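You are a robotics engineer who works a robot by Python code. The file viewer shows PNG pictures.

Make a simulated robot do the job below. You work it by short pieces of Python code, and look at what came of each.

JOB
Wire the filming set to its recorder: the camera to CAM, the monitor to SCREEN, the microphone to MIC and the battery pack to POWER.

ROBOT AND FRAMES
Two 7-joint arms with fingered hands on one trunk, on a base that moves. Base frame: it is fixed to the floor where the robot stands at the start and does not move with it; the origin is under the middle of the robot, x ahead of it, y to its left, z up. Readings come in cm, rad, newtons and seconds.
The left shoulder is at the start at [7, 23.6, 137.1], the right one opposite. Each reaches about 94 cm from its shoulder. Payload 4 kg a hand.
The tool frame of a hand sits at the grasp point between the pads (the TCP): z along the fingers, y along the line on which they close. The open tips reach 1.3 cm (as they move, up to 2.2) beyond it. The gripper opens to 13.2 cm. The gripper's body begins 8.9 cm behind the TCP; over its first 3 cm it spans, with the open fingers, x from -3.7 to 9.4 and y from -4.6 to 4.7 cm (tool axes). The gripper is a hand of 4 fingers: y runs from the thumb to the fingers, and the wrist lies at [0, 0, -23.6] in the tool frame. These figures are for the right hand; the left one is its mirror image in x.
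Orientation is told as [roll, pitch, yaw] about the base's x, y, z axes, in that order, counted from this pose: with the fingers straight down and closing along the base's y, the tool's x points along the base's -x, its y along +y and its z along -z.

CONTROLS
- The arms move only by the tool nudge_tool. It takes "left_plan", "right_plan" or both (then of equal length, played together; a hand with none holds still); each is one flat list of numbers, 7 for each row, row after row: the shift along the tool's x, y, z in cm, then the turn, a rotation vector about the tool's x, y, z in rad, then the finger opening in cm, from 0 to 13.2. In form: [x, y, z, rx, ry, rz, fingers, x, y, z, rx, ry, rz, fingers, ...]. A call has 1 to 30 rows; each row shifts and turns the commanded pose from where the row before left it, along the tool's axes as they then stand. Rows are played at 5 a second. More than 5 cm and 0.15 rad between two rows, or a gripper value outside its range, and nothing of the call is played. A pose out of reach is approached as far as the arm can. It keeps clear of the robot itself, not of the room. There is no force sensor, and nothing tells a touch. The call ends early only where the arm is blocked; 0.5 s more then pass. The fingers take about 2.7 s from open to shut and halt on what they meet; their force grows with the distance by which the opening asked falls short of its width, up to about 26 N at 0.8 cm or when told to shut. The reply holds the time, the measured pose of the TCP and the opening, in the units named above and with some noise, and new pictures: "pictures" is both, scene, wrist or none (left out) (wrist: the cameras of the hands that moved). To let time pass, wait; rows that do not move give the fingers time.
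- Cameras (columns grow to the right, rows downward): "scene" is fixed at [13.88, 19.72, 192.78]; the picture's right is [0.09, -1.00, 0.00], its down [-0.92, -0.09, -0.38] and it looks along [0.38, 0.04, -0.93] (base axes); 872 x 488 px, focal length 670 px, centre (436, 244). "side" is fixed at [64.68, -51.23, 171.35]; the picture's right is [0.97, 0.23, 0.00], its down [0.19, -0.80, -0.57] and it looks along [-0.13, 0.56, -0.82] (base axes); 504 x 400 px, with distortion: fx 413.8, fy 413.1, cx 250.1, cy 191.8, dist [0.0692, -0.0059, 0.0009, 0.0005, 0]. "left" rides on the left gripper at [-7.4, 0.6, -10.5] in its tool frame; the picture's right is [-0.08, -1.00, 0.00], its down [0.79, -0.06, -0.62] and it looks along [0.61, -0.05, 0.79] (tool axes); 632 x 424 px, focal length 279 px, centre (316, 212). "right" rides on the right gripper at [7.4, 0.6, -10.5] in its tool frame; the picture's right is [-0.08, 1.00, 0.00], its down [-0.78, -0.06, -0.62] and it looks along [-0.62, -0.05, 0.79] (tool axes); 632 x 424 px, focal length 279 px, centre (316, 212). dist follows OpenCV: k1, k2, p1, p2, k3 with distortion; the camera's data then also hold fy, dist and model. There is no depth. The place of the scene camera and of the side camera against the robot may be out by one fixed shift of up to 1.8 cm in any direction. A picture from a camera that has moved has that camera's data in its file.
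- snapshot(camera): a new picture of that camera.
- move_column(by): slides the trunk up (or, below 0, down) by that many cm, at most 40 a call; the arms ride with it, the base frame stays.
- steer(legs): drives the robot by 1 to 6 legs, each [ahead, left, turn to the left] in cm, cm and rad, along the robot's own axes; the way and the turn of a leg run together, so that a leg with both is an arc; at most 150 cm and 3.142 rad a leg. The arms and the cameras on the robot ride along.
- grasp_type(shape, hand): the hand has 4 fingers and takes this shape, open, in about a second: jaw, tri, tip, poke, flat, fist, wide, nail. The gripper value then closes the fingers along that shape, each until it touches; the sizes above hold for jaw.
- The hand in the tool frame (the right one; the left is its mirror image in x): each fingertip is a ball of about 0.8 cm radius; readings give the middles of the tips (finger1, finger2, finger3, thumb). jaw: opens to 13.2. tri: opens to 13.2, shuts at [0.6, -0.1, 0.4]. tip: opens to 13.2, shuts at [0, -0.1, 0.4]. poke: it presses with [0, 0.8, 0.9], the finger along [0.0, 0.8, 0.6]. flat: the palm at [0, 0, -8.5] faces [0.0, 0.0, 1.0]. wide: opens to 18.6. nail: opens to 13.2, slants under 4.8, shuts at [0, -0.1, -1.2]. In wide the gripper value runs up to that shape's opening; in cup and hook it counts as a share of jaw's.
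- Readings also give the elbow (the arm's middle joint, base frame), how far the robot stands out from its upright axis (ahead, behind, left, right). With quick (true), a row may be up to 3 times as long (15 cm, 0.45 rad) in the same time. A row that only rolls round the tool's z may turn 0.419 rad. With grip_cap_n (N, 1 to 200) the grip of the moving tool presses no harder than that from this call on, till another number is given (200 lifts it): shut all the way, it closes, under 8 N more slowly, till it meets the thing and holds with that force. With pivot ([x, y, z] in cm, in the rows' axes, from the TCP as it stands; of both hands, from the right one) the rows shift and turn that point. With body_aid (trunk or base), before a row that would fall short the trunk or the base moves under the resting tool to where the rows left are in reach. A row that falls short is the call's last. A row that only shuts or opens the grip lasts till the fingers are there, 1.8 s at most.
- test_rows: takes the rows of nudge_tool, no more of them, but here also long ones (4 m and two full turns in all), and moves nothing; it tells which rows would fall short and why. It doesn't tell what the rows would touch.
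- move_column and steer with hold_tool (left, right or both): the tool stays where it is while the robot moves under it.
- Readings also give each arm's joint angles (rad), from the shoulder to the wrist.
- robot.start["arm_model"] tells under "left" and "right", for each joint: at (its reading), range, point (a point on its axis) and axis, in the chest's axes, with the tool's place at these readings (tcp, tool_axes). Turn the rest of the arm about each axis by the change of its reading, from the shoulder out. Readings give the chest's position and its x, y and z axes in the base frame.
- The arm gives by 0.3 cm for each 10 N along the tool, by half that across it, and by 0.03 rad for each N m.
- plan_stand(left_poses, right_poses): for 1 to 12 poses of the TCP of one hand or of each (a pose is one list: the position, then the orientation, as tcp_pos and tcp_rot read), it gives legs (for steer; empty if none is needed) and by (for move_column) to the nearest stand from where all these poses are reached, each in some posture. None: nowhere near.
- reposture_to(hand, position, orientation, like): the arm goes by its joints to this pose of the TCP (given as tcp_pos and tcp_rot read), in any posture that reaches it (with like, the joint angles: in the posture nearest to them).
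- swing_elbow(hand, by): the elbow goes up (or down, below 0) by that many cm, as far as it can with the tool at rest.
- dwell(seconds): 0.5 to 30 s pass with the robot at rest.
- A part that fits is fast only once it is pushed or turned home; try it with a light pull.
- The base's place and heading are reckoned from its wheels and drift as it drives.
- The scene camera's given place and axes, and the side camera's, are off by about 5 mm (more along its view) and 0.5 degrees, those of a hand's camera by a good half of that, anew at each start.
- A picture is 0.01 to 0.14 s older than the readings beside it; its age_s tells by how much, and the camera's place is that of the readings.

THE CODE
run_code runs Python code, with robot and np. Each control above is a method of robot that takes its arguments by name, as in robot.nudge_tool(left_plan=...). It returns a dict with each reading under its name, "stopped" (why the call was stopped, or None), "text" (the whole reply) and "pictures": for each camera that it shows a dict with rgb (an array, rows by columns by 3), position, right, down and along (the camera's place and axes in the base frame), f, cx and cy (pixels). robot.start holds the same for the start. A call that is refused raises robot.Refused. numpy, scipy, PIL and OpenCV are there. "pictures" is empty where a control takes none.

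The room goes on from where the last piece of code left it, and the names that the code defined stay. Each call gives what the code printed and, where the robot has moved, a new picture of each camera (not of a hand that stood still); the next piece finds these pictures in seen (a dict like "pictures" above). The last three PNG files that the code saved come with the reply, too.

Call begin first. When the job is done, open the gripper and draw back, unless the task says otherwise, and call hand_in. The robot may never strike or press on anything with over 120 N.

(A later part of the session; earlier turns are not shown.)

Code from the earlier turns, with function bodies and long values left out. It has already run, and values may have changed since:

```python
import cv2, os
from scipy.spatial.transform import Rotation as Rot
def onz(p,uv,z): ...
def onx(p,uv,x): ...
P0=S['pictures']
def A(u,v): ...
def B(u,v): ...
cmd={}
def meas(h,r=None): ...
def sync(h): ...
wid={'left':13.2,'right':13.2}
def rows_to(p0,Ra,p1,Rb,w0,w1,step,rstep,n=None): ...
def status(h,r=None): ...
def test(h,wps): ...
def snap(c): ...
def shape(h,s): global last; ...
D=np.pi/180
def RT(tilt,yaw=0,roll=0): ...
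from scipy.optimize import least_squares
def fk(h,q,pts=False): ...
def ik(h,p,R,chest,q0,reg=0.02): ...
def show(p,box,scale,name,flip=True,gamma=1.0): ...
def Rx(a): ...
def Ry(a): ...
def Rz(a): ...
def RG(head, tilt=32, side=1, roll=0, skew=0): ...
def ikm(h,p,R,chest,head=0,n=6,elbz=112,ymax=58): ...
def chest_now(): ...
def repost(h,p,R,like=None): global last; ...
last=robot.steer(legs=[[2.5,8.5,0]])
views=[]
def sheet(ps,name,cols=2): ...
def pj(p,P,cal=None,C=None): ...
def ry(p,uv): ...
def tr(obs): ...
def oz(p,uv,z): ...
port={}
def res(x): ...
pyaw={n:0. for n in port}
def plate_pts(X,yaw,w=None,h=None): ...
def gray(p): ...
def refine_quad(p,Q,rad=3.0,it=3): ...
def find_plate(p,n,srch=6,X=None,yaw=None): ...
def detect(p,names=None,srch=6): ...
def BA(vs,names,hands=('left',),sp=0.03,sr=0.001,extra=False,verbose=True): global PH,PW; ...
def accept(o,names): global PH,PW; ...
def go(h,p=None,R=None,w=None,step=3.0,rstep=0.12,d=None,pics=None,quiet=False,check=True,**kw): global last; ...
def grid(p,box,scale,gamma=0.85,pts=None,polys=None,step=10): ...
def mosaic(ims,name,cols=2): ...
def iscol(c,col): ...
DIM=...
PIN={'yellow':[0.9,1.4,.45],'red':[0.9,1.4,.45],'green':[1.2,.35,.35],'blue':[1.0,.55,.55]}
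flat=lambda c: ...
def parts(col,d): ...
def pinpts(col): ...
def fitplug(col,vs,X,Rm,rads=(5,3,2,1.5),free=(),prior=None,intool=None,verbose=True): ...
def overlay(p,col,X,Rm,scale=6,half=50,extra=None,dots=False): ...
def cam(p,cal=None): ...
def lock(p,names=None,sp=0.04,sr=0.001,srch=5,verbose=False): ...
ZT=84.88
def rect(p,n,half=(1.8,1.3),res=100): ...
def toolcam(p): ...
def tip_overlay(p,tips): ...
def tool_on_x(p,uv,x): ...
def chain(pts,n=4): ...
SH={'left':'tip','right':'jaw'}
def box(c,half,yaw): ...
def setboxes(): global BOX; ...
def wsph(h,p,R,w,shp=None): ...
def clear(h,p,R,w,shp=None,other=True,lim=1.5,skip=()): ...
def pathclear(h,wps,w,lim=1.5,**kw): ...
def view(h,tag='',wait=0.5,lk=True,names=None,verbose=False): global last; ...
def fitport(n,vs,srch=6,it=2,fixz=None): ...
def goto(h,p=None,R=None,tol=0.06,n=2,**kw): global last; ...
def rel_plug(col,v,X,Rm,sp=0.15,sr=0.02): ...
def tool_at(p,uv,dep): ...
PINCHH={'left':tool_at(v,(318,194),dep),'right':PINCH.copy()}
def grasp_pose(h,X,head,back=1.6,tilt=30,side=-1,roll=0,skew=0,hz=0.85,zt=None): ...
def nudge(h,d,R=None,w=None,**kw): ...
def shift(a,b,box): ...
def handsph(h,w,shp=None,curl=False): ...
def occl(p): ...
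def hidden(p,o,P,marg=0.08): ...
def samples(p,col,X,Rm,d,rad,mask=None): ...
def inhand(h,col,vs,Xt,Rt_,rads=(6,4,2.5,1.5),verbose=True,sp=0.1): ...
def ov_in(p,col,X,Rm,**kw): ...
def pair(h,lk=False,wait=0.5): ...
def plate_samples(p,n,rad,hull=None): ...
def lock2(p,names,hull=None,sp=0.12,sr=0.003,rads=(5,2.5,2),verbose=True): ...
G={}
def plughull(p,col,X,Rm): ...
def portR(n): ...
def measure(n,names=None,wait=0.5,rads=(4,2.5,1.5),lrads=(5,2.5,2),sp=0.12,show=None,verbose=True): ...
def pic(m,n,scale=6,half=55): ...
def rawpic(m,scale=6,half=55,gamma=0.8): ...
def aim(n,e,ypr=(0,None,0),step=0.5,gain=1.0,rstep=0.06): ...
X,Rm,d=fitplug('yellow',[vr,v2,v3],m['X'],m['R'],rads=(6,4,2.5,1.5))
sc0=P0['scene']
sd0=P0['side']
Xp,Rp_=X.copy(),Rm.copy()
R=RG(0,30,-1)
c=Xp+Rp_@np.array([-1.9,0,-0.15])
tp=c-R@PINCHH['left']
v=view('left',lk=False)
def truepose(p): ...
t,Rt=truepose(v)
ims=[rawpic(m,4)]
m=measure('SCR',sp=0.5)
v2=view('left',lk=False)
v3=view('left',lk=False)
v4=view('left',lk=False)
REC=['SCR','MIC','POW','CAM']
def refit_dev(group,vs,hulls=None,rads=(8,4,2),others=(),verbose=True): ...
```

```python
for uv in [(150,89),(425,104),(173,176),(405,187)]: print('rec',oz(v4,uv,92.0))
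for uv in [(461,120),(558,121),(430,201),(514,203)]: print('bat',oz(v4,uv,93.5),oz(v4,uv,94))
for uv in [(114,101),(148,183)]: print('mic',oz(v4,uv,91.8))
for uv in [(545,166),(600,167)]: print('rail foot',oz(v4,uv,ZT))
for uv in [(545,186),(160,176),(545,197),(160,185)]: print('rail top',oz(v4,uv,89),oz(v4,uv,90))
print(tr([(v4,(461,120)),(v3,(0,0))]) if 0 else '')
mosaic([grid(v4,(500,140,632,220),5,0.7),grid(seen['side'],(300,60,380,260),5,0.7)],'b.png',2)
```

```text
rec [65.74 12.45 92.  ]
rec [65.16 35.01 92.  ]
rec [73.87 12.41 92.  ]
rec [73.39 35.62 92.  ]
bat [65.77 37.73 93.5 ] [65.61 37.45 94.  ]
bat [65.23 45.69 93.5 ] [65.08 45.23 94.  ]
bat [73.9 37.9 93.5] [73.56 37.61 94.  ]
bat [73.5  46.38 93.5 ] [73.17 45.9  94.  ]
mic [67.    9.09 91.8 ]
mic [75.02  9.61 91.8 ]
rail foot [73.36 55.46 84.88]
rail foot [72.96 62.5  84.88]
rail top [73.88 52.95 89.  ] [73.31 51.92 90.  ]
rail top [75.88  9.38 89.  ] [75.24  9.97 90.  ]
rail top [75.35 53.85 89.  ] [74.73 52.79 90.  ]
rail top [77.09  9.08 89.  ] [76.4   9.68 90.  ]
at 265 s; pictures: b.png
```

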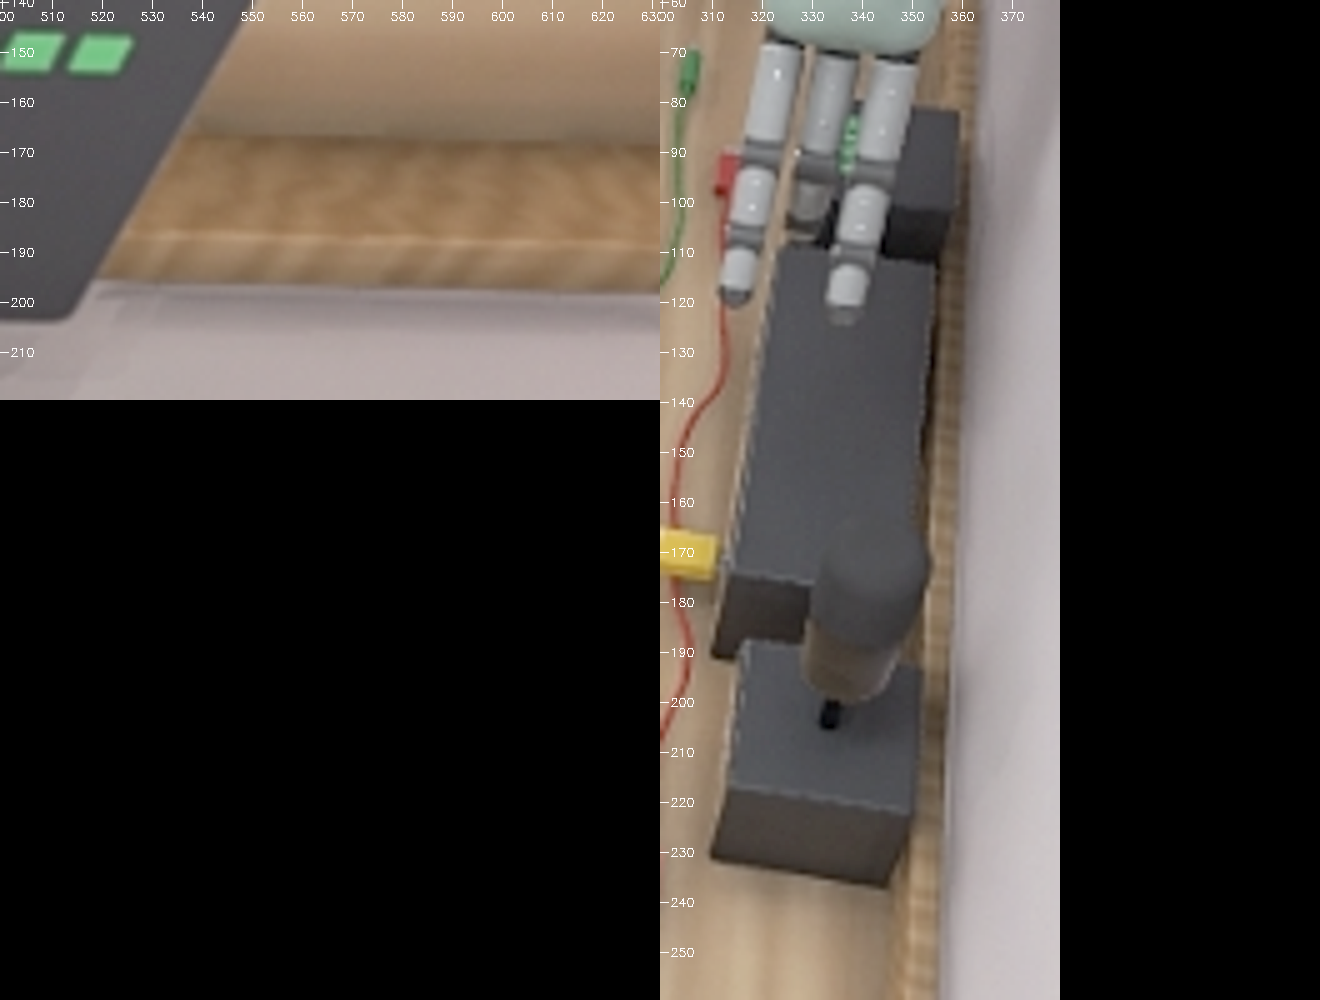

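```python
PLUGGED={}
def setboxes():
    global BOX
    def dev(n,dep,wd,ht,dy=0):
        y=pyaw[n]/D;return box(np.r_[port[n][:2],ZT+ht/2]+Rz(y)@[dep/2,dy,0],(dep/2,wd/2,ht/2),y)
    def rel(n,off,half): y=pyaw[n]/D;return box(np.r_[port[n][:2],ZT]+Rz(y)@np.array(off,float),half,y)
    BOX={'rec':dev('MIC',8.2,22.8,7.2,2.7),'bat':dev('bat',8.2,8.2,9),'mic':dev('mic',8.2,8.2,7),'michead':rel('mic',(4.1,0,14),(2,2,7.5)),
     'mon':dev('mon',8.2,12,7),'screen':rel('mon',(5.2,0,14.3),(1.1,9.2,6.3)),'cam':dev('cam',8.4,10.2,10.8),'lens':rel('cam',(4.2,8.7,5.5),(3.5,3.8,3.5)),'handle':rel('cam',(4.2,1,12.3),(.9,4.5,1.8)),
     'table':box((60.5,-20,ZT-2),(17,89,2),2.6),'wallB':box((86.8,10,100),(10,100,100),2.6),'wallL':box((40,79,100),(100,10,100),2.6)}
    for n,c in PLUGGED.items():
        BOX['p'+n]=rel(n,(-2.0,0,4),(1.6,1.05 if flat(c) else .57,.57));BOX['c'+n]=rel(n,(-5,0,3.9),(1.5,.4,.45))
PLUGGED['SCR']='yellow';setboxes()
R=RG(2,42,-1,roll=15,skew=6);c=(port['MIC']+port['POW'])/2+[-0.95,-0.6,-0.8];tp=c-R@PINCHH['left']
print(clear('left',tp,R,0.6));print(pathclear('left',[((60,24,97),R),(tp+[-2,0,0],R)],0.6))
go('left',(60,24,97),R,w=0.6);go('left',tp+[-2,0,0],step=2);goto('left',tp+[-0.5,0,0],step=1);print(last['left_fingertips'])
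for i in range(8):
    nudge('left',Rz(2.6)@[0.35,0,0],step=0.35,quiet=True);last=robot.dwell(seconds=0.5);status('left')
    if meas('left')[0][0]-cmd['left'][0][0]<-1.0: break
```

```text
[(0.02, 'rec', 'th'), (0.26, 'rec', 'f2'), (1.01, 'rec', 'f3'), (1.08, 'cSCR', 'f1'), (1.13, 'pSCR', 'f1')]
[(1.2, 'cSCR', 'f1')]
left t 267.7 pos [59.78 23.95 96.96] rot [0.343, 0.706, -2.983] w 0.7 err [-0.22 -0.05 -0.04] rerr [ 0.2 -0.2  0.1] elb [28.28, 55.15, 133.44] q [1.438, 1.236, -2.128, 2.189, -0.143, -0.635, 0.421]  
left t 269.1 pos [61.5  23.04 88.5 ] rot [0.343, 0.706, -2.983] w 0.7 err [-0.14 -0.06 -0.17] rerr [ 0.2 -0.2  0.1] elb [32.13, 52.16, 128.99] q [1.222, 1.063, -2.121, 1.953, 0.087, -0.597, 0.323]  
left t 272.7 pos [63.14 22.99 88.74] rot [0.342, 0.694, -2.986] w 0.7 err [-0.   -0.11  0.07] rerr [ 0.1  0.5 -0.1] elb [32.91, 51.7, 129.15] q [1.236, 1.042, -2.093, 1.911, 0.024, -0.569, 0.368]  
[[-2.32, 10.32, -1.16], [0.03, 1.12, 0.51], [2.22, 10.23, -1.24], [0.04, -1.27, 0.38]]
left t 273.7 pos [63.61 23.33 88.81] rot [0.342, 0.694, -2.986] w 0.7 err [0.12 0.21 0.14] rerr [ 0.1  0.5 -0.1] elb [32.91, 51.73, 129.18] q [1.239, 1.038, -2.089, 1.902, 0.016, -0.56, 0.375]  
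left t 274.7 pos [63.78 23.33 88.68] rot [0.34, 0.693, -2.982] w 0.71 err [-0.06  0.2   0.01] rerr [0.2 0.6 0.2] elb [33.23, 51.9, 129.19] q [1.239, 1.033, -2.086, 1.894, 0.009, -0.557, 0.38]  
left t 275.8 pos [63.79 23.33 88.67] rot [0.347, 0.691, -2.985] w 0.69 err [-0.4   0.18  0.  ] rerr [-0.1  0.7 -0.2] elb [33.13, 51.73, 129.29] q [1.239, 1.033, -2.082, 1.887, 0.002, -0.545, 0.384]  
left t 276.8 pos [63.79 23.15 88.75] rot [0.344, 0.688, -2.986] w 0.78 err [-0.75 -0.02  0.08] rerr [-0.   0.8 -0.1] elb [33.46, 51.8, 129.33] q [1.239, 1.03, -2.079, 1.881, -0.007, -0.541, 0.389]  
left t 278.1 pos [64.17 23.11 88.58] rot [0.344, 0.685, -2.988] w 0.68 err [-0.72 -0.07 -0.09] rerr [-0.1  1.  -0.2] elb [33.73, 51.51, 129.43] q [1.241, 1.025, -2.075, 1.871, -0.016, -0.531, 0.396]  
left t 279.3 pos [64.32 23.18 88.67] rot [0.343, 0.684, -2.991] w 0.69 err [-0.92 -0.02  0.  ] rerr [-0.   1.1 -0.4] elb [33.26, 51.35, 129.17] q [1.241, 1.019, -2.07, 1.864, -0.024, -0.527, 0.401]  
time_s: 279.8
left_tcp_pos: [64.59, 23.19, 88.4]
left_tcp_rot: [0.343, 0.681, -2.99]
left_width: 0.69
left_shape: tip
left_fingertips: [[-2.32, 10.32, -1.16], [0.03, 1.12, 0.51], [2.22, 10.23, -1.24], [-0.01, -1.23, 0.32]]
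left_joint angles: [1.243, 1.016, -2.066, 1.854, -0.033, -0.52, 0.407]
left_elbow: [33.9, 51.49, 129.1]
right_tcp_pos: [47.91, -29.72, 103.8]
right_tcp_rot: [-0.004, -0.269, 0.878]
right_width: 13.16
right_shape: jaw
right_fingertips: [[2.34, 7.46, 0.45], [0.0, 7.37, 0.43], [-2.32, 7.39, 0.59], [-0.03, -7.64, 0.28]]
right_joint angles: [1.614, 1.379, -1.738, 2.323, -1.206, -0.096, 0.04]
right_elbow: [24.23, -57.37, 137.05]
left joints allow a turn about the tool's z of: [3.491, -2.793]
trunk travel left (down, up): [-85.2, 8.8]
robot x, y, heading: [7.62, -0.31, 0.0]
stands out: [58.9, 28.8, 59.6, 64.3]
chest position: [7.58, -0.41, 137.3]
chest axes: [[1.0, 0.0, 0.0003], [0.0, 1.0, 0.0003], [-0.0003, -0.0003, 1.0]]
Traceback (most recent call last):
  File "code53", line 18, in <module>
    nudge('left',Rz(2.6)@[0.35,0,0],step=0.35,quiet=True);last=robot.dwell(seconds=0.5);status('left')
    ~~~~~^^^^^^^^^^^^^^^^^^^^^^^^^^^^^^^^^^^^^^^^^^^^^^^^
  File "code34", line 11, in nudge
    return go(h,cmd[h][0]+np.array(d,float),R,w,**kw)
  File "code20", line 24, in go
    if np.linalg.norm(meas(h)[0]-p1)>1.0: print(last['text']); raise RuntimeError('far from commanded')
                                                               ^^^^^^^^^^^^^^^^^^^^^^^^^^^^^^^^^^^^^^^^
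RuntimeError: far from commanded
at 280 s; pictures: scene, left, side
```

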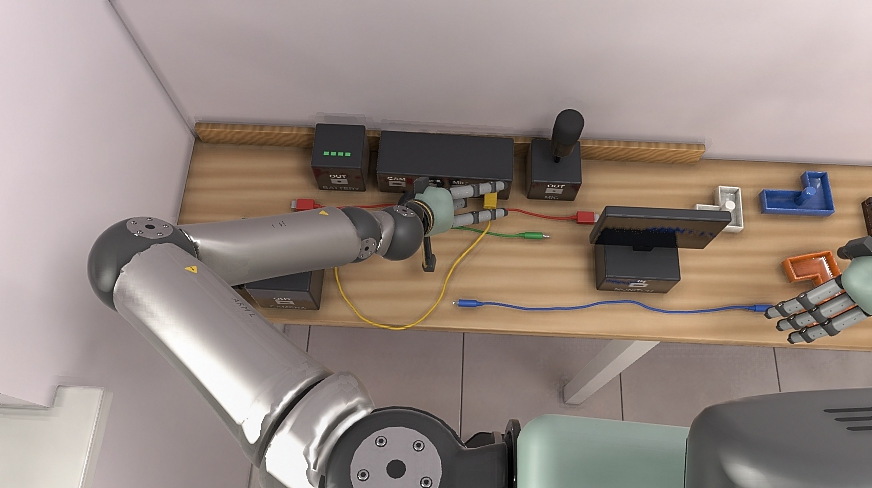

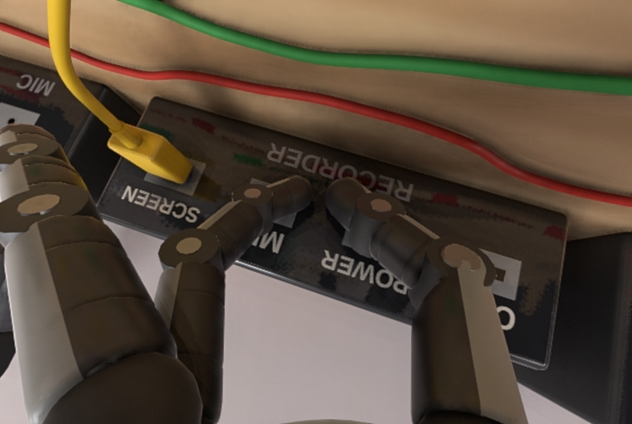

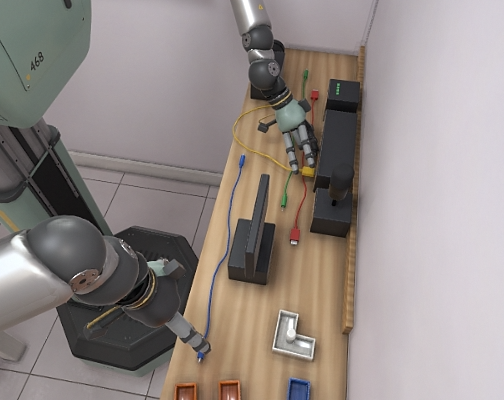

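```python
def push(h,d,step=0.3,lim=2.2):
    global last
    p0,R=cmd[h];p1=p0+np.array(d,float);rows=rows_to(p0,R,p1,R,wid[h],wid[h],step,0.1)
    last=robot.nudge_tool(**{h+'_plan':[float(x) for r in rows for x in r]})
    if last['stopped']:
        print('STOPPED',last['stopped']);sync(h);status(h);return False
    cmd[h]=(p1,R);return True
for i in range(3):
    if not push('left',Rz(2.6)@[0.3,0,0]): break
    last=robot.dwell(seconds=0.5);status('left')
    if meas('left')[0][0]-cmd['left'][0][0]<-1.3: break
push('left',(-3.5,0,0),step=0.7);status('left')
for n in REC: port[n]=port[n]+[1.0,0,0]
go('left',(60,24,93),RG(2,30,-1),w=6);va=view('left',lk=False)
go('left',(61,20,99),RG(2,10,-1));vb=view('left',lk=False)
refit_dev(REC,[va,vb],others=['mic','bat'])
Xp=port['SCR']+portR('SCR')@[-0.5,0,0.03];Xp,Rp_,d=fitplug('yellow',[va,vb],Xp,portR('SCR'),rads=(5,3,2,1.5));print(portR('SCR').T@(Xp-port['SCR']))
```

```text
left t 281.1 pos [64.68 23.13 88.48] rot [0.345, 0.68, -2.99] w 0.57 err [-1.21 -0.1  -0.19] rerr [-0.2  1.3 -0.4] elb [33.76, 51.24, 129.07] q [1.243, 1.011, -2.063, 1.847, -0.04, -0.515, 0.414]  
left t 282.1 pos [64.77 23.21 88.43] rot [0.344, 0.676, -2.991] w 0.63 err [-1.42 -0.03 -0.24] rerr [-0.1  1.5 -0.4] elb [33.88, 50.94, 129.39] q [1.244, 1.009, -2.061, 1.843, -0.047, -0.511, 0.417]  
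left t 283.6 pos [62.71 23.29 88.78] rot [0.35, 0.698, -2.986] w 0.67 err [0.02 0.05 0.11] rerr [-0.2  0.2 -0.3] elb [32.19, 52.28, 129.19] q [1.211, 1.061, -2.07, 1.92, 0.033, -0.557, 0.342]  
left t 284.7 pos [60.26 24.04 93.14] rot [0.002, 0.517, -3.109] w 5.69 err [0.26 0.04 0.14] rerr [-0.1  0.4 -0.2] elb [36.81, 49.66, 132.83] q [1.429, 0.942, -1.965, 2.058, -0.829, -0.75, 0.934]  
left t 286.3 pos [61.18 20.13 99.02] rot [0.004, 0.165, -3.113] w 5.96 err [0.18 0.13 0.02] rerr [-0.2  0.5 -0.4] elb [42.66, 44.02, 137.24] q [1.587, 0.73, -1.827, 1.852, -1.255, -0.208, 1.134]  
['SCR', 'MIC', 'POW', 'CAM'] moved [ 0.07 -0.17 -0.06] yaw 2.70 [116, 133] med 0.15 [array([66.76, 15.23, 88.84]), array([66.49, 20.65, 88.85]), array([66.23, 26.05, 88.86]), array([65.96, 31.46, 88.87])]
yellow X [66.24 15.27 88.9 ] ypr [ 1.47 -3.42  1.44] n [79, 78] med|r| 0.21 sd [0.01 0.01 0.01] [0.49 0.25 0.19] 
[-0.52  0.06  0.06]
at 287 s; pictures: scene, left, side
```

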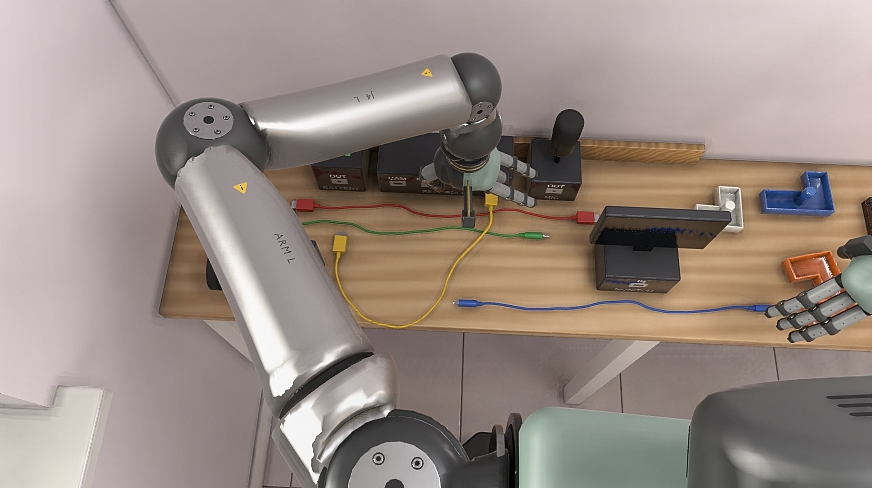

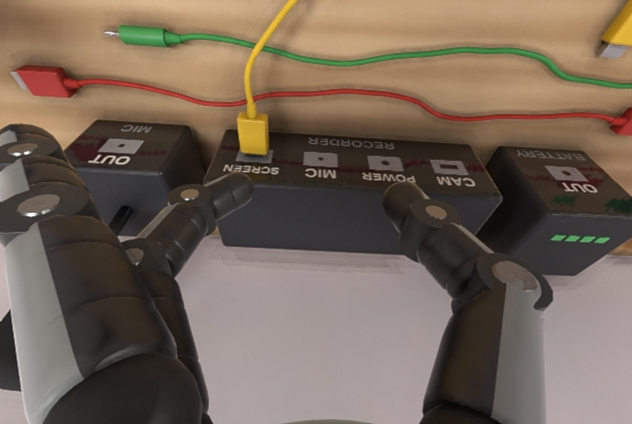

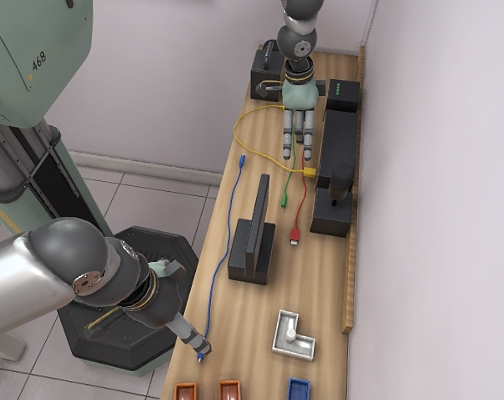

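```python
def dev_lock(p,names,col,X,Rm,**kw): return lock2(p,names,plughull(p,col,X,Rm),**kw)
R=RG(2.7,35,-1);c=Xp+Rp_@np.array([-2.94-1.1,0,0]);tp=c-R@PINCHH['left']
print(clear('left',tp,R,1.0))
go('left',tp+[-0.5,0,3.5],R,w=2.0);goto('left',tp,step=1)
v=view('left',lk=False);dev_lock(v,REC,'yellow',Xp,Rp_);t,Rt=truepose(v);print('pinch in plug',Rp_.T@(t+Rt@PINCHH['left']-Xp))
nudge('left',tp-t,quiet=True);go('left',w=0.8,quiet=True)
v=view('left',lk=False);dev_lock(v,REC,'yellow',Xp,Rp_);t,Rt=truepose(v);print('pinch in plug',Rp_.T@(t+Rt@PINCHH['left']-Xp),last['left_width'])
mosaic([overlay(v,'yellow',Xp,Rp_,6,60)],'b.png',1)
```

```text
[(0.03, 'cSCR', 'f2'), (0.13, 'cSCR', 'th'), (0.15, 'pSCR', 'f2'), (0.16, 'pSCR', 'th')]
left t 288.1 pos [61.07 15.21 92.93] rot [0.003, 0.607, -3.098] w 1.92 err [-0.01  0.09  0.12] rerr [-0.2  0.2 -0.3] elb [42.95, 42.21, 131.53] q [1.398, 0.651, -1.965, 2.002, -0.956, -0.915, 1.227]  
left t 292.4 pos [61.48 15.36 89.48] rot [0.0, 0.61, -3.101] w 2.18 err [-0.1   0.24  0.17] rerr [-0.   0.  -0.4] elb [43.2, 41.42, 129.85] q [1.36, 0.635, -2.03, 1.932, -0.794, -0.934, 1.114]  
  lock {'SCR': 25, 'POW': 40, 'CAM': 50} dv [ 0.01  0.11 -0.06] [-0.02  0.09 -0.04] med 0.06
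pinch in plug [-4.11  0.31  0.11]
  lock {'SCR': 26, 'MIC': 5, 'POW': 45, 'CAM': 50} dv [ 0.08 -0.16 -0.03] [-0.03  0.02 -0.02] med 0.05
pinch in plug [-3.96 -0.4   0.06] 0.87
at 295 s; pictures: scene, left, side, b.png
```

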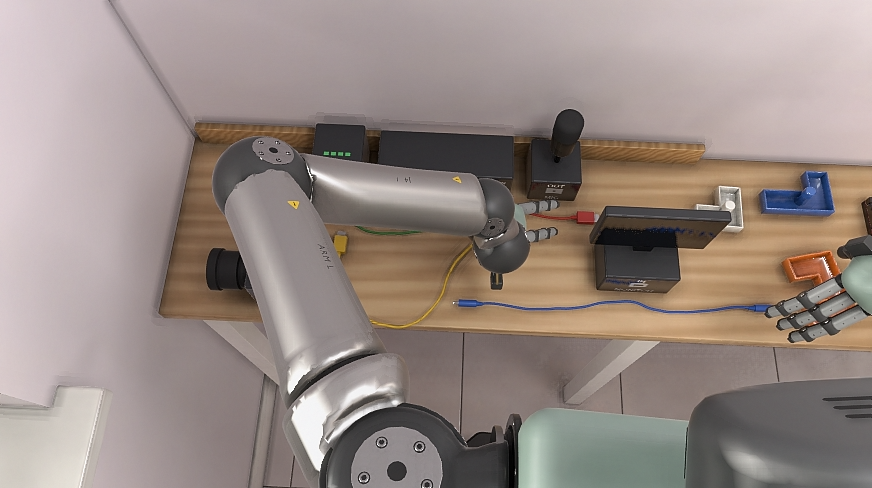

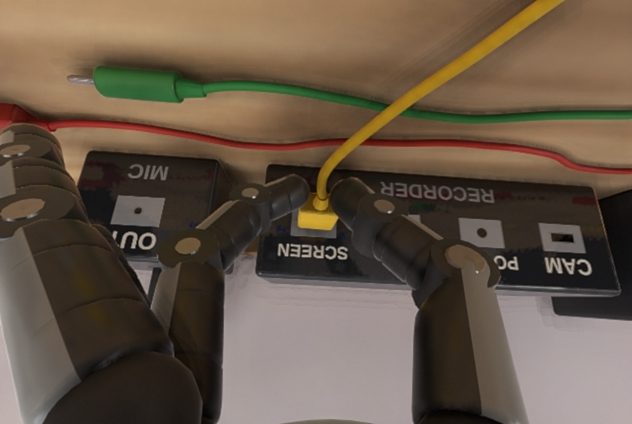

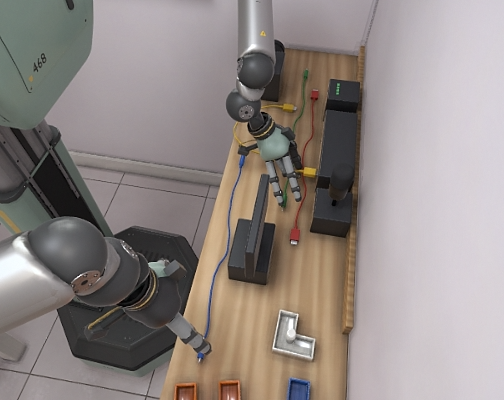

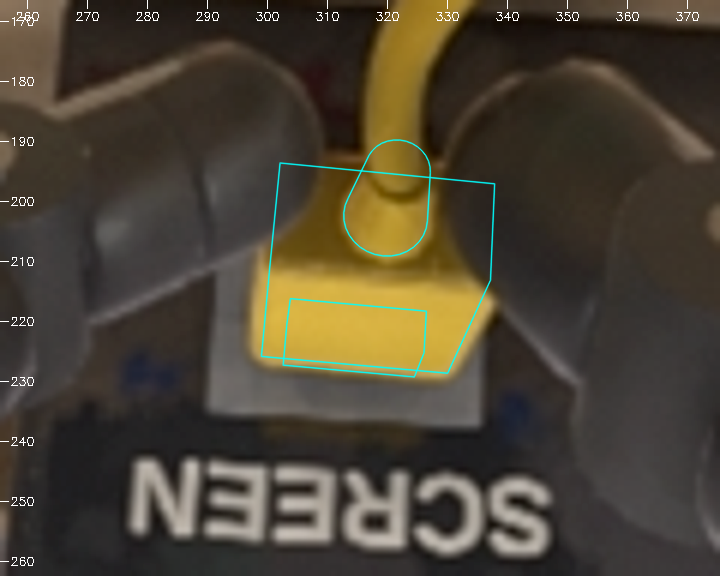

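```python
CT={}
for h in ('left','right'):
    L=[]
    for p in views:
        if p['hand']==h:
            q=dict(p);q.pop('dv',None);L.append(toolcam(q))
    CT[h]=(np.median([a for a,b in L],0),Rot.from_matrix([b for a,b in L]).mean().as_matrix());print(h,CT[h][0],np.std([a for a,b in L],0))
def truepose(p):
    o,R=cam(p);a,b=CT[p['hand']];Rt=R@b.T;return o-Rt@a,Rt
def inhand(h,col,vs,Xt,Rt_,rads=(6,4,2.5,1.5),verbose=True,sp=0.1):
    for p in vs: p['hold']=truepose(p) if p['hand']==h else p['st'][h][0]
    def prior(X,Rm):
        c=Rm.T@(PINCHH[h]-X);return np.r_[c[1]/0.15,(c[2]+0.1)/0.4,(c[0]+G.get('back',1.6))/0.4]*3
    X,Rm,_=fitplug(col,vs,Xt,Rt_,rads=rads,prior=prior,intool=h,verbose=False)
    if verbose:
        t,R=vs[0]['hold'];print('tip',t+R@(X+Rm[:,0]*PIN[col][0]),'ypr',Rot.from_matrix(R@Rm).as_euler('ZYX')/D,'pinch in plug',Rm.T@(PINCHH[h]-X),'n',[len(p['ss']) for p in vs])
    return X,Rm
_view=view
def view(h,*a,**k):
    p=_view(h,*a,**k);q=dict(p);q.pop('dv',None);t=truepose(q);p['tcp']=t;p['st'][h]=(t,)+p['st'][h][1:];return p
def fitgap(n,col,vs,X,Rm):
    X0,Ra=X.copy(),Rm.copy()
    X,Rm,_=fitplug(col,vs,X,Rm,rads=(4,2.5,1.5),prior=lambda a,b:np.r_[(Ra.T@(a-X0))*[1,50,300],Rot.from_matrix(Ra.T@b).as_rotvec()*500],verbose=False)
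    return X,portR(n).T@(X-port[n])
ims=[];X=Xp
for i in range(7):
    if not push('left',Rz(2.7)@[0.3,0,0]): break
    v=view('left',lk=False);dev_lock(v,REC,'yellow',X,Rp_,verbose=False);X,g=fitgap('SCR','yellow',[v],X,Rp_);t,Rt=truepose(v)
    lag=meas('left')[0]-cmd['left'][0]
    print('gap',g,'pinch',portR('SCR').T@(t+Rt@PINCHH['left']-port['SCR']),'lag',lag,last['left_width']);ims.append(grid(v,(275,165,365,255),4,0.8))
    if lag[0]<-1.25: break
mosaic(ims,'b.png',4)
```

```text
left [ -7.26   0.73 -10.04] [0.07 0.1  0.07]
right [  7.32   0.69 -10.53] [0.07 0.11 0.07]
gap [-0.6   0.02  0.05] pinch [-4.29 -0.08 -0.21] lag [-0.02  0.16  0.12] 0.94
gap [-0.6   0.02  0.05] pinch [-4.01 -0.03 -0.18] lag [0.01 0.26 0.11] 0.91
gap [-0.63  0.01  0.05] pinch [-3.96 -0.06 -0.17] lag [-0.35  0.18  0.26] 0.59
gap [-0.63  0.    0.05] pinch [-3.86 -0.1  -0.25] lag [-0.5   0.21  0.14] 0.97
gap [-0.3  -0.    0.07] pinch [-3.49 -0.06 -0.24] lag [-0.58  0.02  0.18] 0.83
gap [-0.21 -0.    0.08] pinch [-3.41 -0.12 -0.23] lag [-0.7   0.08  0.13] 1.04
gap [-0.18 -0.02  0.08] pinch [-3.38 -0.15 -0.24] lag [-0.95  0.08  0.05] 0.99
at 303 s; pictures: scene, left, side, b.png
```

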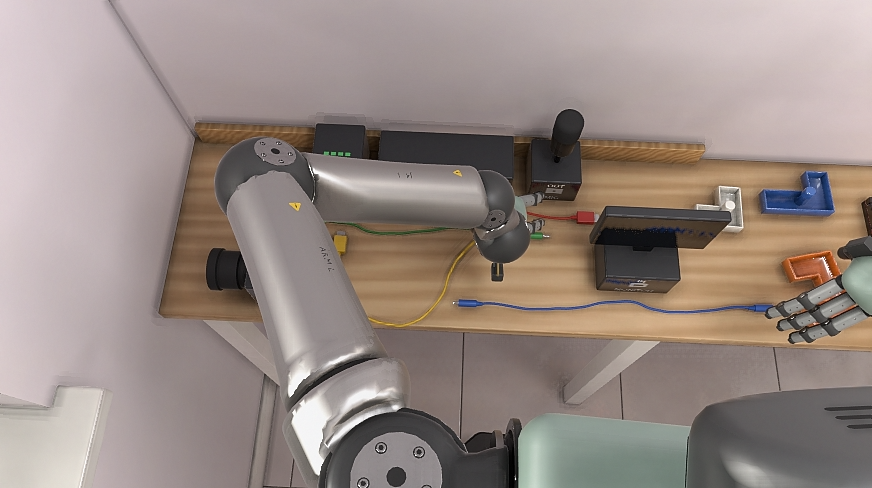

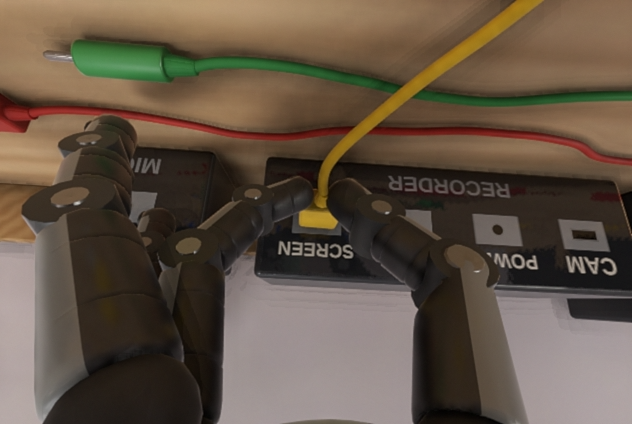

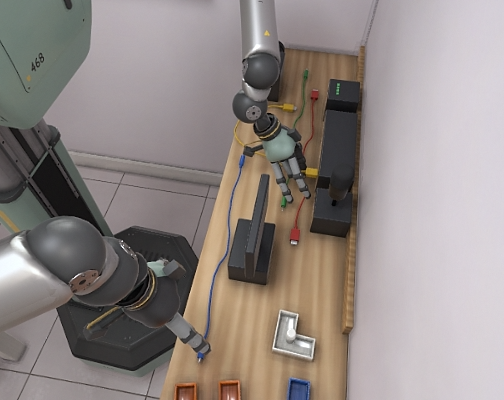

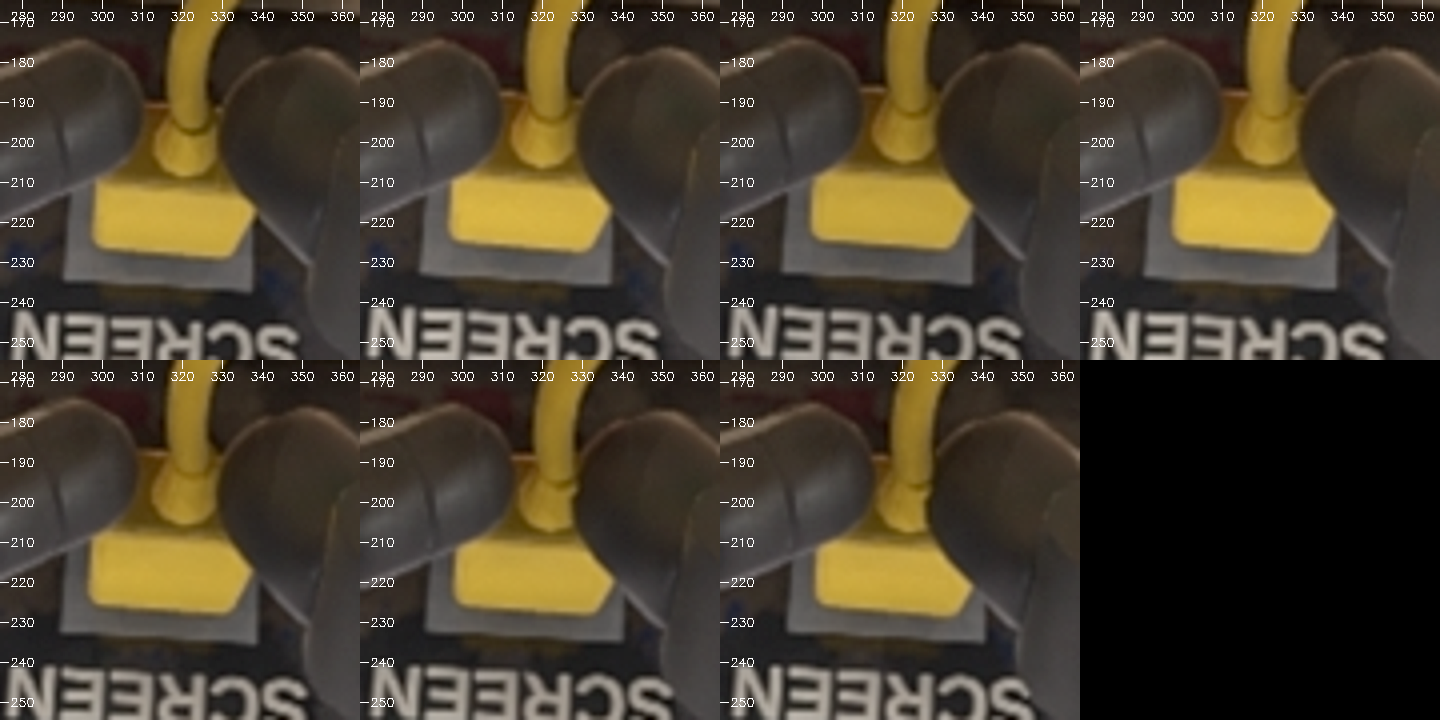

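```python
for i in range(2):
    if not push('left',Rz(2.7)@[0.25,0,0]): break
    v=view('left',lk=False);dev_lock(v,REC,'yellow',X,Rp_,verbose=False);X,g=fitgap('SCR','yellow',[v],X,Rp_);t,Rt=truepose(v)
    lag=meas('left')[0]-cmd['left'][0]
    print('gap',g,'pinch',portR('SCR').T@(t+Rt@PINCHH['left']-port['SCR']),'lag',lag,last['left_width'])
lag=meas('left')[0]-cmd['left'][0];push('left',[lag[0]+0.1,0,0],step=0.5)
go('left',w=2.6,quiet=True);last=robot.dwell(seconds=1.0);status('left')
nudge('left',(-1.0,0,3.5),step=1);va=view('left',lk=False)
go('left',(65.5,18,101),RG(2,0,-1),w=6);vb=view('left',lk=False)
for p in (va,vb): dev_lock(p,REC,'yellow',X,Rp_)
Xp,Rp_,d=fitplug('yellow',[va,vb],X,Rp_,rads=(5,3,2,1.5));print(portR('SCR').T@(Xp-port['SCR']))
c=pj(vb,Xp)[0];mosaic([grid(vb,(c[0]-40,c[1]-60,c[0]+40,c[1]+30),8,0.7)],'b.png',1)
```

```text
gap [-0.14 -0.04  0.08] pinch [-3.35 -0.18 -0.23] lag [-1.16  0.03  0.06] 1.06
gap [-0.14 -0.04  0.08] pinch [-3.33 -0.17 -0.25] lag [-1.4   0.04  0.04] 1.11
left t 308.6 pos [62.78 15.03 89.47] rot [0.0, 0.611, -3.099] w 2.49 err [-0.17  0.09  0.27] rerr [ 0.  -0.  -0.3] elb [43.59, 40.92, 130.01] q [1.368, 0.618, -2.03, 1.89, -0.78, -0.902, 1.096]  
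left t 309.9 pos [61.96 14.95 92.93] rot [0.002, 0.611, -3.099] w 2.49 err [0.01 0.01 0.23] rerr [-0.1 -0.  -0.3] elb [43.63, 41.74, 131.2] q [1.403, 0.642, -1.962, 1.986, -0.953, -0.908, 1.218]  
left t 312.0 pos [ 65.45  18.1  101.19] rot [-0.004, -0.003, -3.111] w 5.9 err [-0.05  0.1   0.19] rerr [ 0.2  0.2 -0.2] elb [46.2, 37.84, 139.96] q [1.66, 0.522, -1.88, 1.496, -1.316, 0.094, 1.007]  
  lock {'SCR': 24, 'MIC': 44, 'POW': 48, 'CAM': 48} dv [-0.13 -0.03  0.1 ] [0.02 0.02 0.04] med 0.07
  lock {'SCR': 2, 'MIC': 33, 'POW': 32, 'CAM': 33} dv [ 0.03 -0.02  0.17] [ 0.01 -0.03  0.1 ] med 0.10
yellow X [66.68 15.22 88.91] ypr [ 2.96 -2.47  2.1 ] n [81, 84] med|r| 0.11 sd [0.01 0.01 0.01] [0.33 0.21 0.15] 
[-0.08 -0.01  0.07]
at 312 s; pictures: scene, left, side, b.png
```

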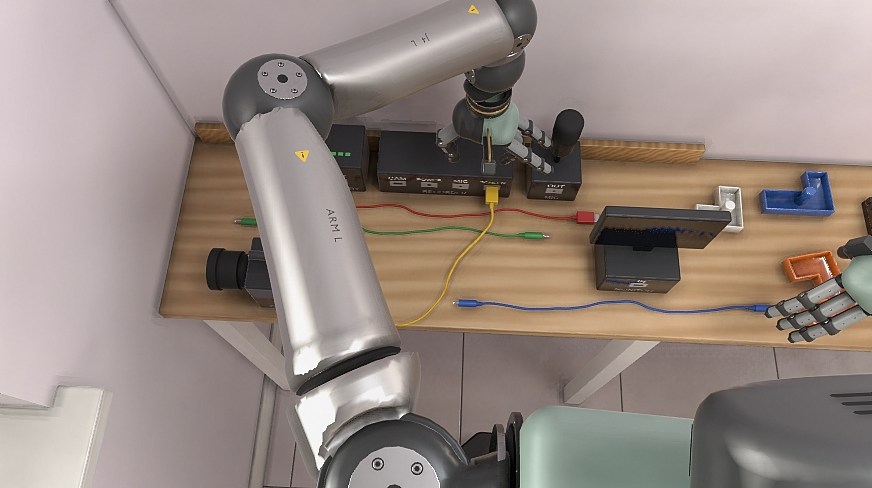

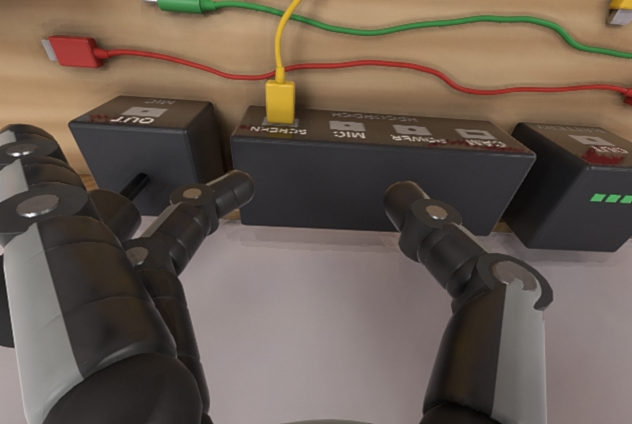

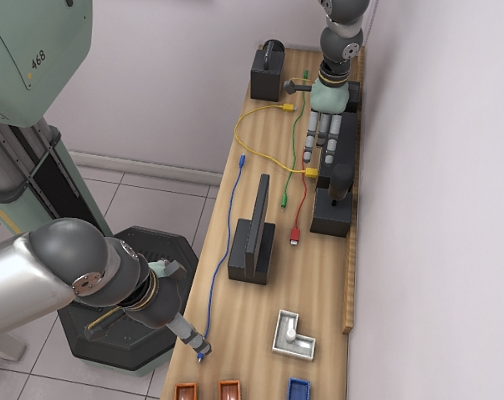

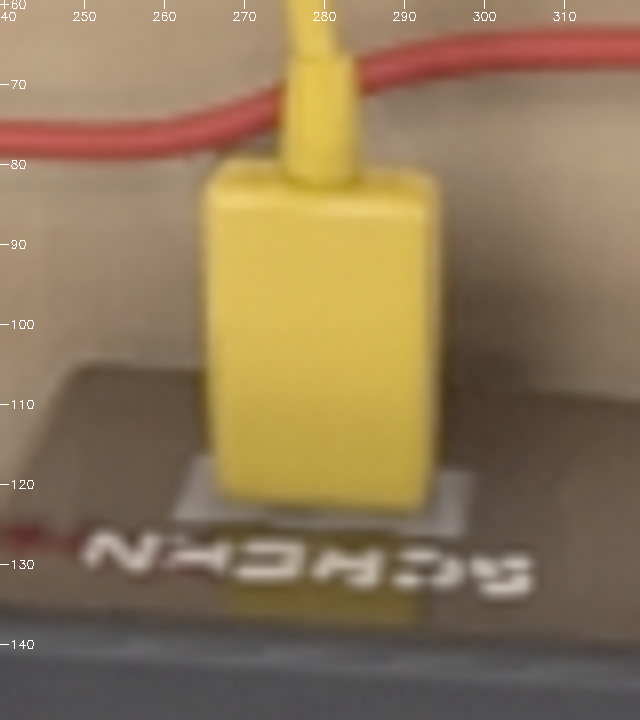

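```python
def sgo(h,p=None,R=None,w=None,lim=0.6,skip=(),shp=None,exact=False,**kw):
    p=cmd[h][0] if p is None else np.array(p,float);R=cmd[h][1] if R is None else R
    held=shp or ('held' if SH[h]=='tip' and last[h+'_fingertips'][0][1]<9 and w is None else None)
    ww=last[h+'_width'] if w is None else w
    c=pathclear(h,[(p,R)],ww,lim=lim,shp=held,skip=skip)
    if c: raise RuntimeError('clearance %s'%c)
    return (goto if exact else go)(h,p,R,w=w,**kw)
def findcol(p,col,near=None):
    m=iscol(p['rgb'],col).astype(np.uint8);k=np.ones((3,3),np.uint8)
    dt=cv2.distanceTransform(m,cv2.DIST_L2,5);return dt
sgo('left',(60,30,104),RG(0,5,-1));va=view('left',lk=False)
sgo('left',(60,35,106),RG(-30,-12,-1));vb=view('left',lk=False)
for p in (va,vb): lock2(p,REC[1:]+['bat'])
sheet([va,vb],'a.png')
for ch in ([8,0,137],[8,-10,137],[4,-10,137]):
    for R in (RG(2.6,30,-1),):
        print(ch,ikm('left',(49,-9.6,89.3),R,np.array(ch,float)))
```

```text
left t 313.9 pos [ 59.74  30.13 104.31] rot [-0.003, 0.083, 3.136] w 5.9 err [-0.26  0.13  0.31] rerr [ 0.2  0.2 -0.3] elb [37.44, 48.94, 142.85] q [1.888, 0.916, -2.054, 1.874, -1.248, 0.045, 0.925]  
left t 316.1 pos [ 60.13  35.14 106.26] rot [0.001, -0.209, 2.615] w 5.9 err [0.13 0.14 0.26] rerr [-0.1  0.  -0.2] elb [40.85, 43.67, 146.9] q [1.995, 0.707, -2.276, 1.566, -1.365, 0.372, 0.213]  
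  lock {'MIC': 30, 'POW': 28, 'CAM': 28, 'bat': 30} dv [ 0.03 -0.02  0.02] [-0.03 -0.03  0.08] med 0.12
  lock {'MIC': 23, 'POW': 23, 'CAM': 25, 'bat': 22} dv [-7.89 -0.03 -4.79] [  0.32 -17.38  -0.21] med 0.19
[8, 0, 137] (array([ 0.66,  0.07, -1.73,  1.72,  1.02, -1.73, -0.82]), np.float64(0.011520194912271636), np.float64(0.2802441582151829), array([ 35.74,  22.77, 109.36]))
[8, -10, 137] (array([ 0.66,  0.36, -1.73,  1.98,  1.01, -1.67, -0.82]), np.float64(0.011880940131444934), np.float64(0.33755719569647624), array([ 34.86,  22.8 , 110.31]))
[4, -10, 137] (array([ 0.53,  0.32, -1.51,  1.89,  1.03, -1.61, -1.05]), np.float64(0.029428321367594476), np.float64(0.3981828828591487), array([ 28.14,  21.44, 108.05]))
at 317 s; pictures: scene, left, side, a.png
```

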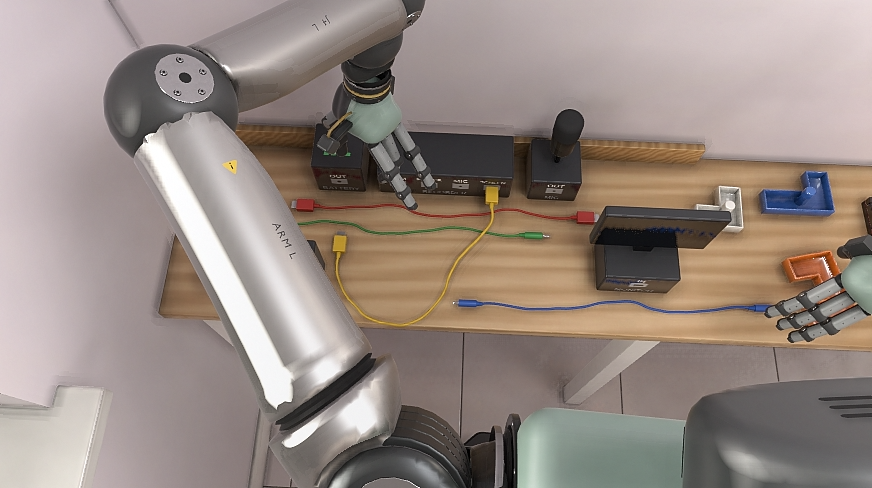

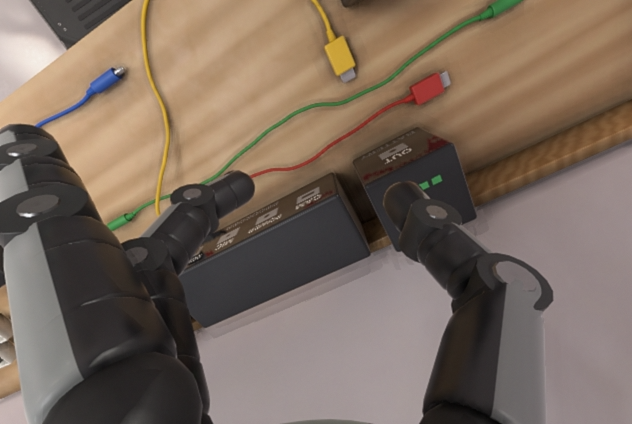

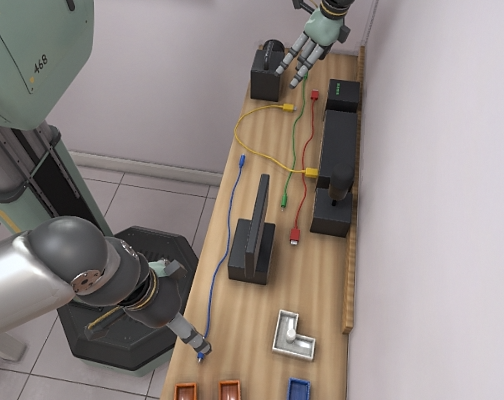

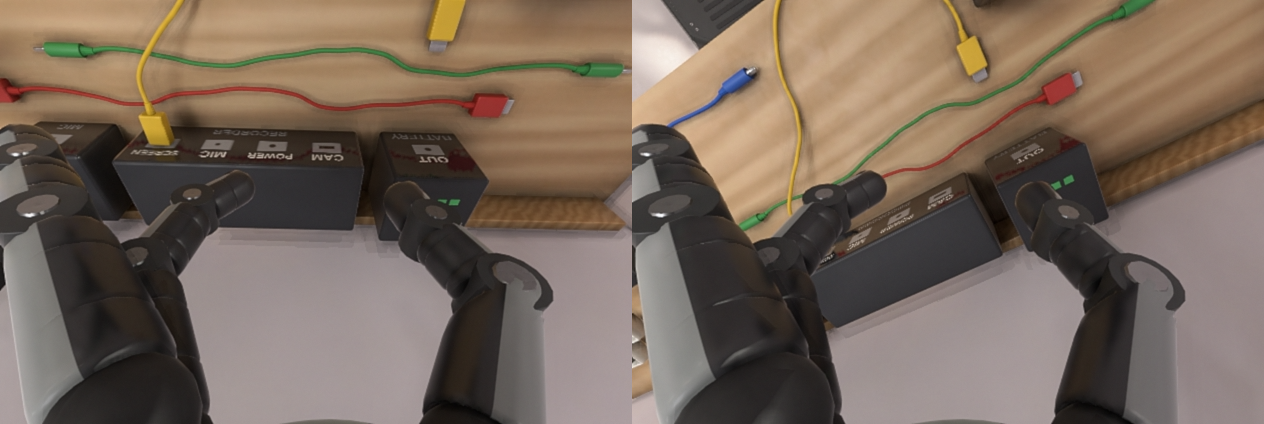

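```python
def rob(r,c): return np.sign(r)*c*np.sqrt(np.log1p((r/c)**2))
def lock2(p,names,hull=None,sp=0.12,sr=0.003,rads=(5,2.5,2),verbose=True):
    p.pop('dv',None);o,R=cam(p);x=np.zeros(6)
    for rad in rads:
        ss=sum([plate_samples(p,n,rad,hull) for n in names],[])
        if len(ss)<6:
            if verbose: print('lock2: few samples',len(ss))
            p['ps']=ss;return False
        P=np.array([s[0] for s in ss]);N=np.array([s[1] for s in ss]);Q=np.array([s[2] for s in ss]);c=6 if rad>3 else 1.5
        def f(d): return np.r_[rob(((pj(p,P,C=(o+d[:3],Rot.from_rotvec(d[3:]).as_matrix()@R))-Q)*N).sum(1)/0.4,c),d[:3]/sp,d[3:]/sr]
        s=least_squares(f,x,x_scale=[.1]*3+[.003]*3);x=s.x;p['dv']=x
    p['ps']=ss
    if verbose: print('  lock',{n:sum(a[3]==n for a in ss) for n in names if any(a[3]==n for a in ss)},'dv',x[:3],x[3:]/D,'med %.2f'%(np.median(abs(s.fun[:-6]))*.4))
    return True
def fitplug(col,vs,X,Rm,rads=(5,3,2,1.5),free=(),prior=None,intool=None,verbose=True):
    d=DIM[col].copy();X=np.array(X,float)
    def world(p,X,Rm):
        if intool is None: return X,Rm
        t,R=p['hold'];return t+R@X,R@Rm
    for rad in rads:
        SS=[samples(p,col,*world(p,X,Rm),d,rad) for p in vs]
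        A=[(p,cam(p),np.array([s[0] for s in ss]),np.array([s[1] for s in ss]),np.array([s[2] for s in ss]),np.array([s[3] for s in ss])[:,None],np.array([s[4] for s in ss]),np.array([s[5] for s in ss])) for p,ss in zip(vs,SS) if len(ss)>3]
        for p,ss in zip(vs,SS): p['ss']=ss
        if not A: print('no edges');return X,Rm,d
        c=1.5 if rad<=3 else 6
        def upd(x):
            dd=d.copy();dd[list(free)]+=x[6:]
            return X+Rm@x[:3],Rm@Rot.from_rotvec(x[3:6]).as_matrix(),dd
        def f(x):
            X1,R1,dd=upd(x);pp=parts(col,dd);nb=len(pp[0][0]);P=np.vstack([pp[0][0],pp[1][0]]);r=[]
            for p,C,pi,i,j,s,n,q in A:
                Xw,Rw=world(p,X1,R1);Wp=Xw+(P[i+pi*nb]*(1-s)+P[j+pi*nb]*s)@Rw.T
                bp=np.where(pi==0,pp[0][1],0)*p['f']/((Wp-C[0])@C[1][:,2])
                r.append(rob((((pj(p,Wp,C=C)-q)*n).sum(1)+bp)/0.3,c))
            f.n=sum(map(len,r))
            r.append(np.r_[x[3]*(3 if flat(col) else 1000),x[:3]*1,x[4:6]*3,x[6:]*3])
            if prior: r.append(prior(X1,R1))
            return np.concatenate(r)
        s=least_squares(f,np.zeros(6+len(free)))
        X,Rm,d=upd(s.x)
    if verbose: print(col,'X',X,'ypr',Rot.from_matrix(Rm).as_euler('ZYX')/D,'n',[len(a) for a in SS],'med|r| %.2f'%(np.median(abs(s.fun[:f.n]))*.3),('dims',d) if free else '')
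    return X,Rm,d
def ontable(col,vs,X,head,rads=(8,5,3,2),sz=0.05):
    z=ZT+DIM[col][2 if flat(col) else 1]/2+0.02
    X,Rm,_=fitplug(col,vs,np.r_[X[:2],z],Rz(head),rads=rads,prior=lambda a,b:np.r_[(a[2]-z)/sz*3,b[2,0]*150,b[2,1]*(150 if flat(col) else 0)])
    return X,np.arctan2(Rm[1,0],Rm[0,0])/D
def from_px(p,col,front,rear):
    a=oz(p,front,ZT+0.7);b=oz(p,rear,ZT+0.7);return a,np.arctan2(a[1]-b[1],a[0]-b[0])/D
vb.pop('dv');lock2(va,REC[1:]+['bat'])
Xl,hl=from_px(vb,'yellow',(345,69),(336,39));print(Xl,hl)
Xl,hl=ontable('yellow',[va,vb],Xl,hl)
mosaic([overlay(p,'yellow',Xl,Rz(hl),5,45,dots=True) for p in (va,vb)],'b.png')
gp,gR=grasp_pose('left',Xl,hl,back=1.6,tilt=0,side=1,hz=0.95);print(gp,clear('left',gp,gR,3.4),clear('left',gp,gR,1.6,shp='held'))
print(ikm('left',gp,gR,chest_now()))
```

```text
lock {'MIC': 30, 'POW': 28, 'CAM': 28, 'bat': 30} dv [ 0.03 -0.01  0.02] [-0.03 -0.04  0.08] med 0.12
[56.26 40.37 85.58] -4.650808277876214
yellow X [56.52 40.43 85.5 ] ypr [3.13 0.52 0.67] n [62, 67] med|r| 0.23 
[55.06 40.37 86.73] [(-0.28, 'cam', 'f3'), (-0.19, 'cam', 'palm'), (0.12, 'table', 'f2'), (0.12, 'table', 'th'), (1.48, 'lens', 'f3')] [(-0.28, 'cam', 'f3'), (-0.19, 'cam', 'palm'), (0.12, 'table', 'f1'), (0.12, 'table', 'f2'), (0.12, 'table', 'f3'), (0.12, 'table', 'th')]
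(array([ 1.48,  1.04, -2.08,  1.61, -0.99, -0.07, -2.52]), np.float64(0.0006202418335242868), np.float64(0.47853299882856515), array([ 34.46,  51.55, 133.8 ]))
at 317 s; pictures: b.png
```

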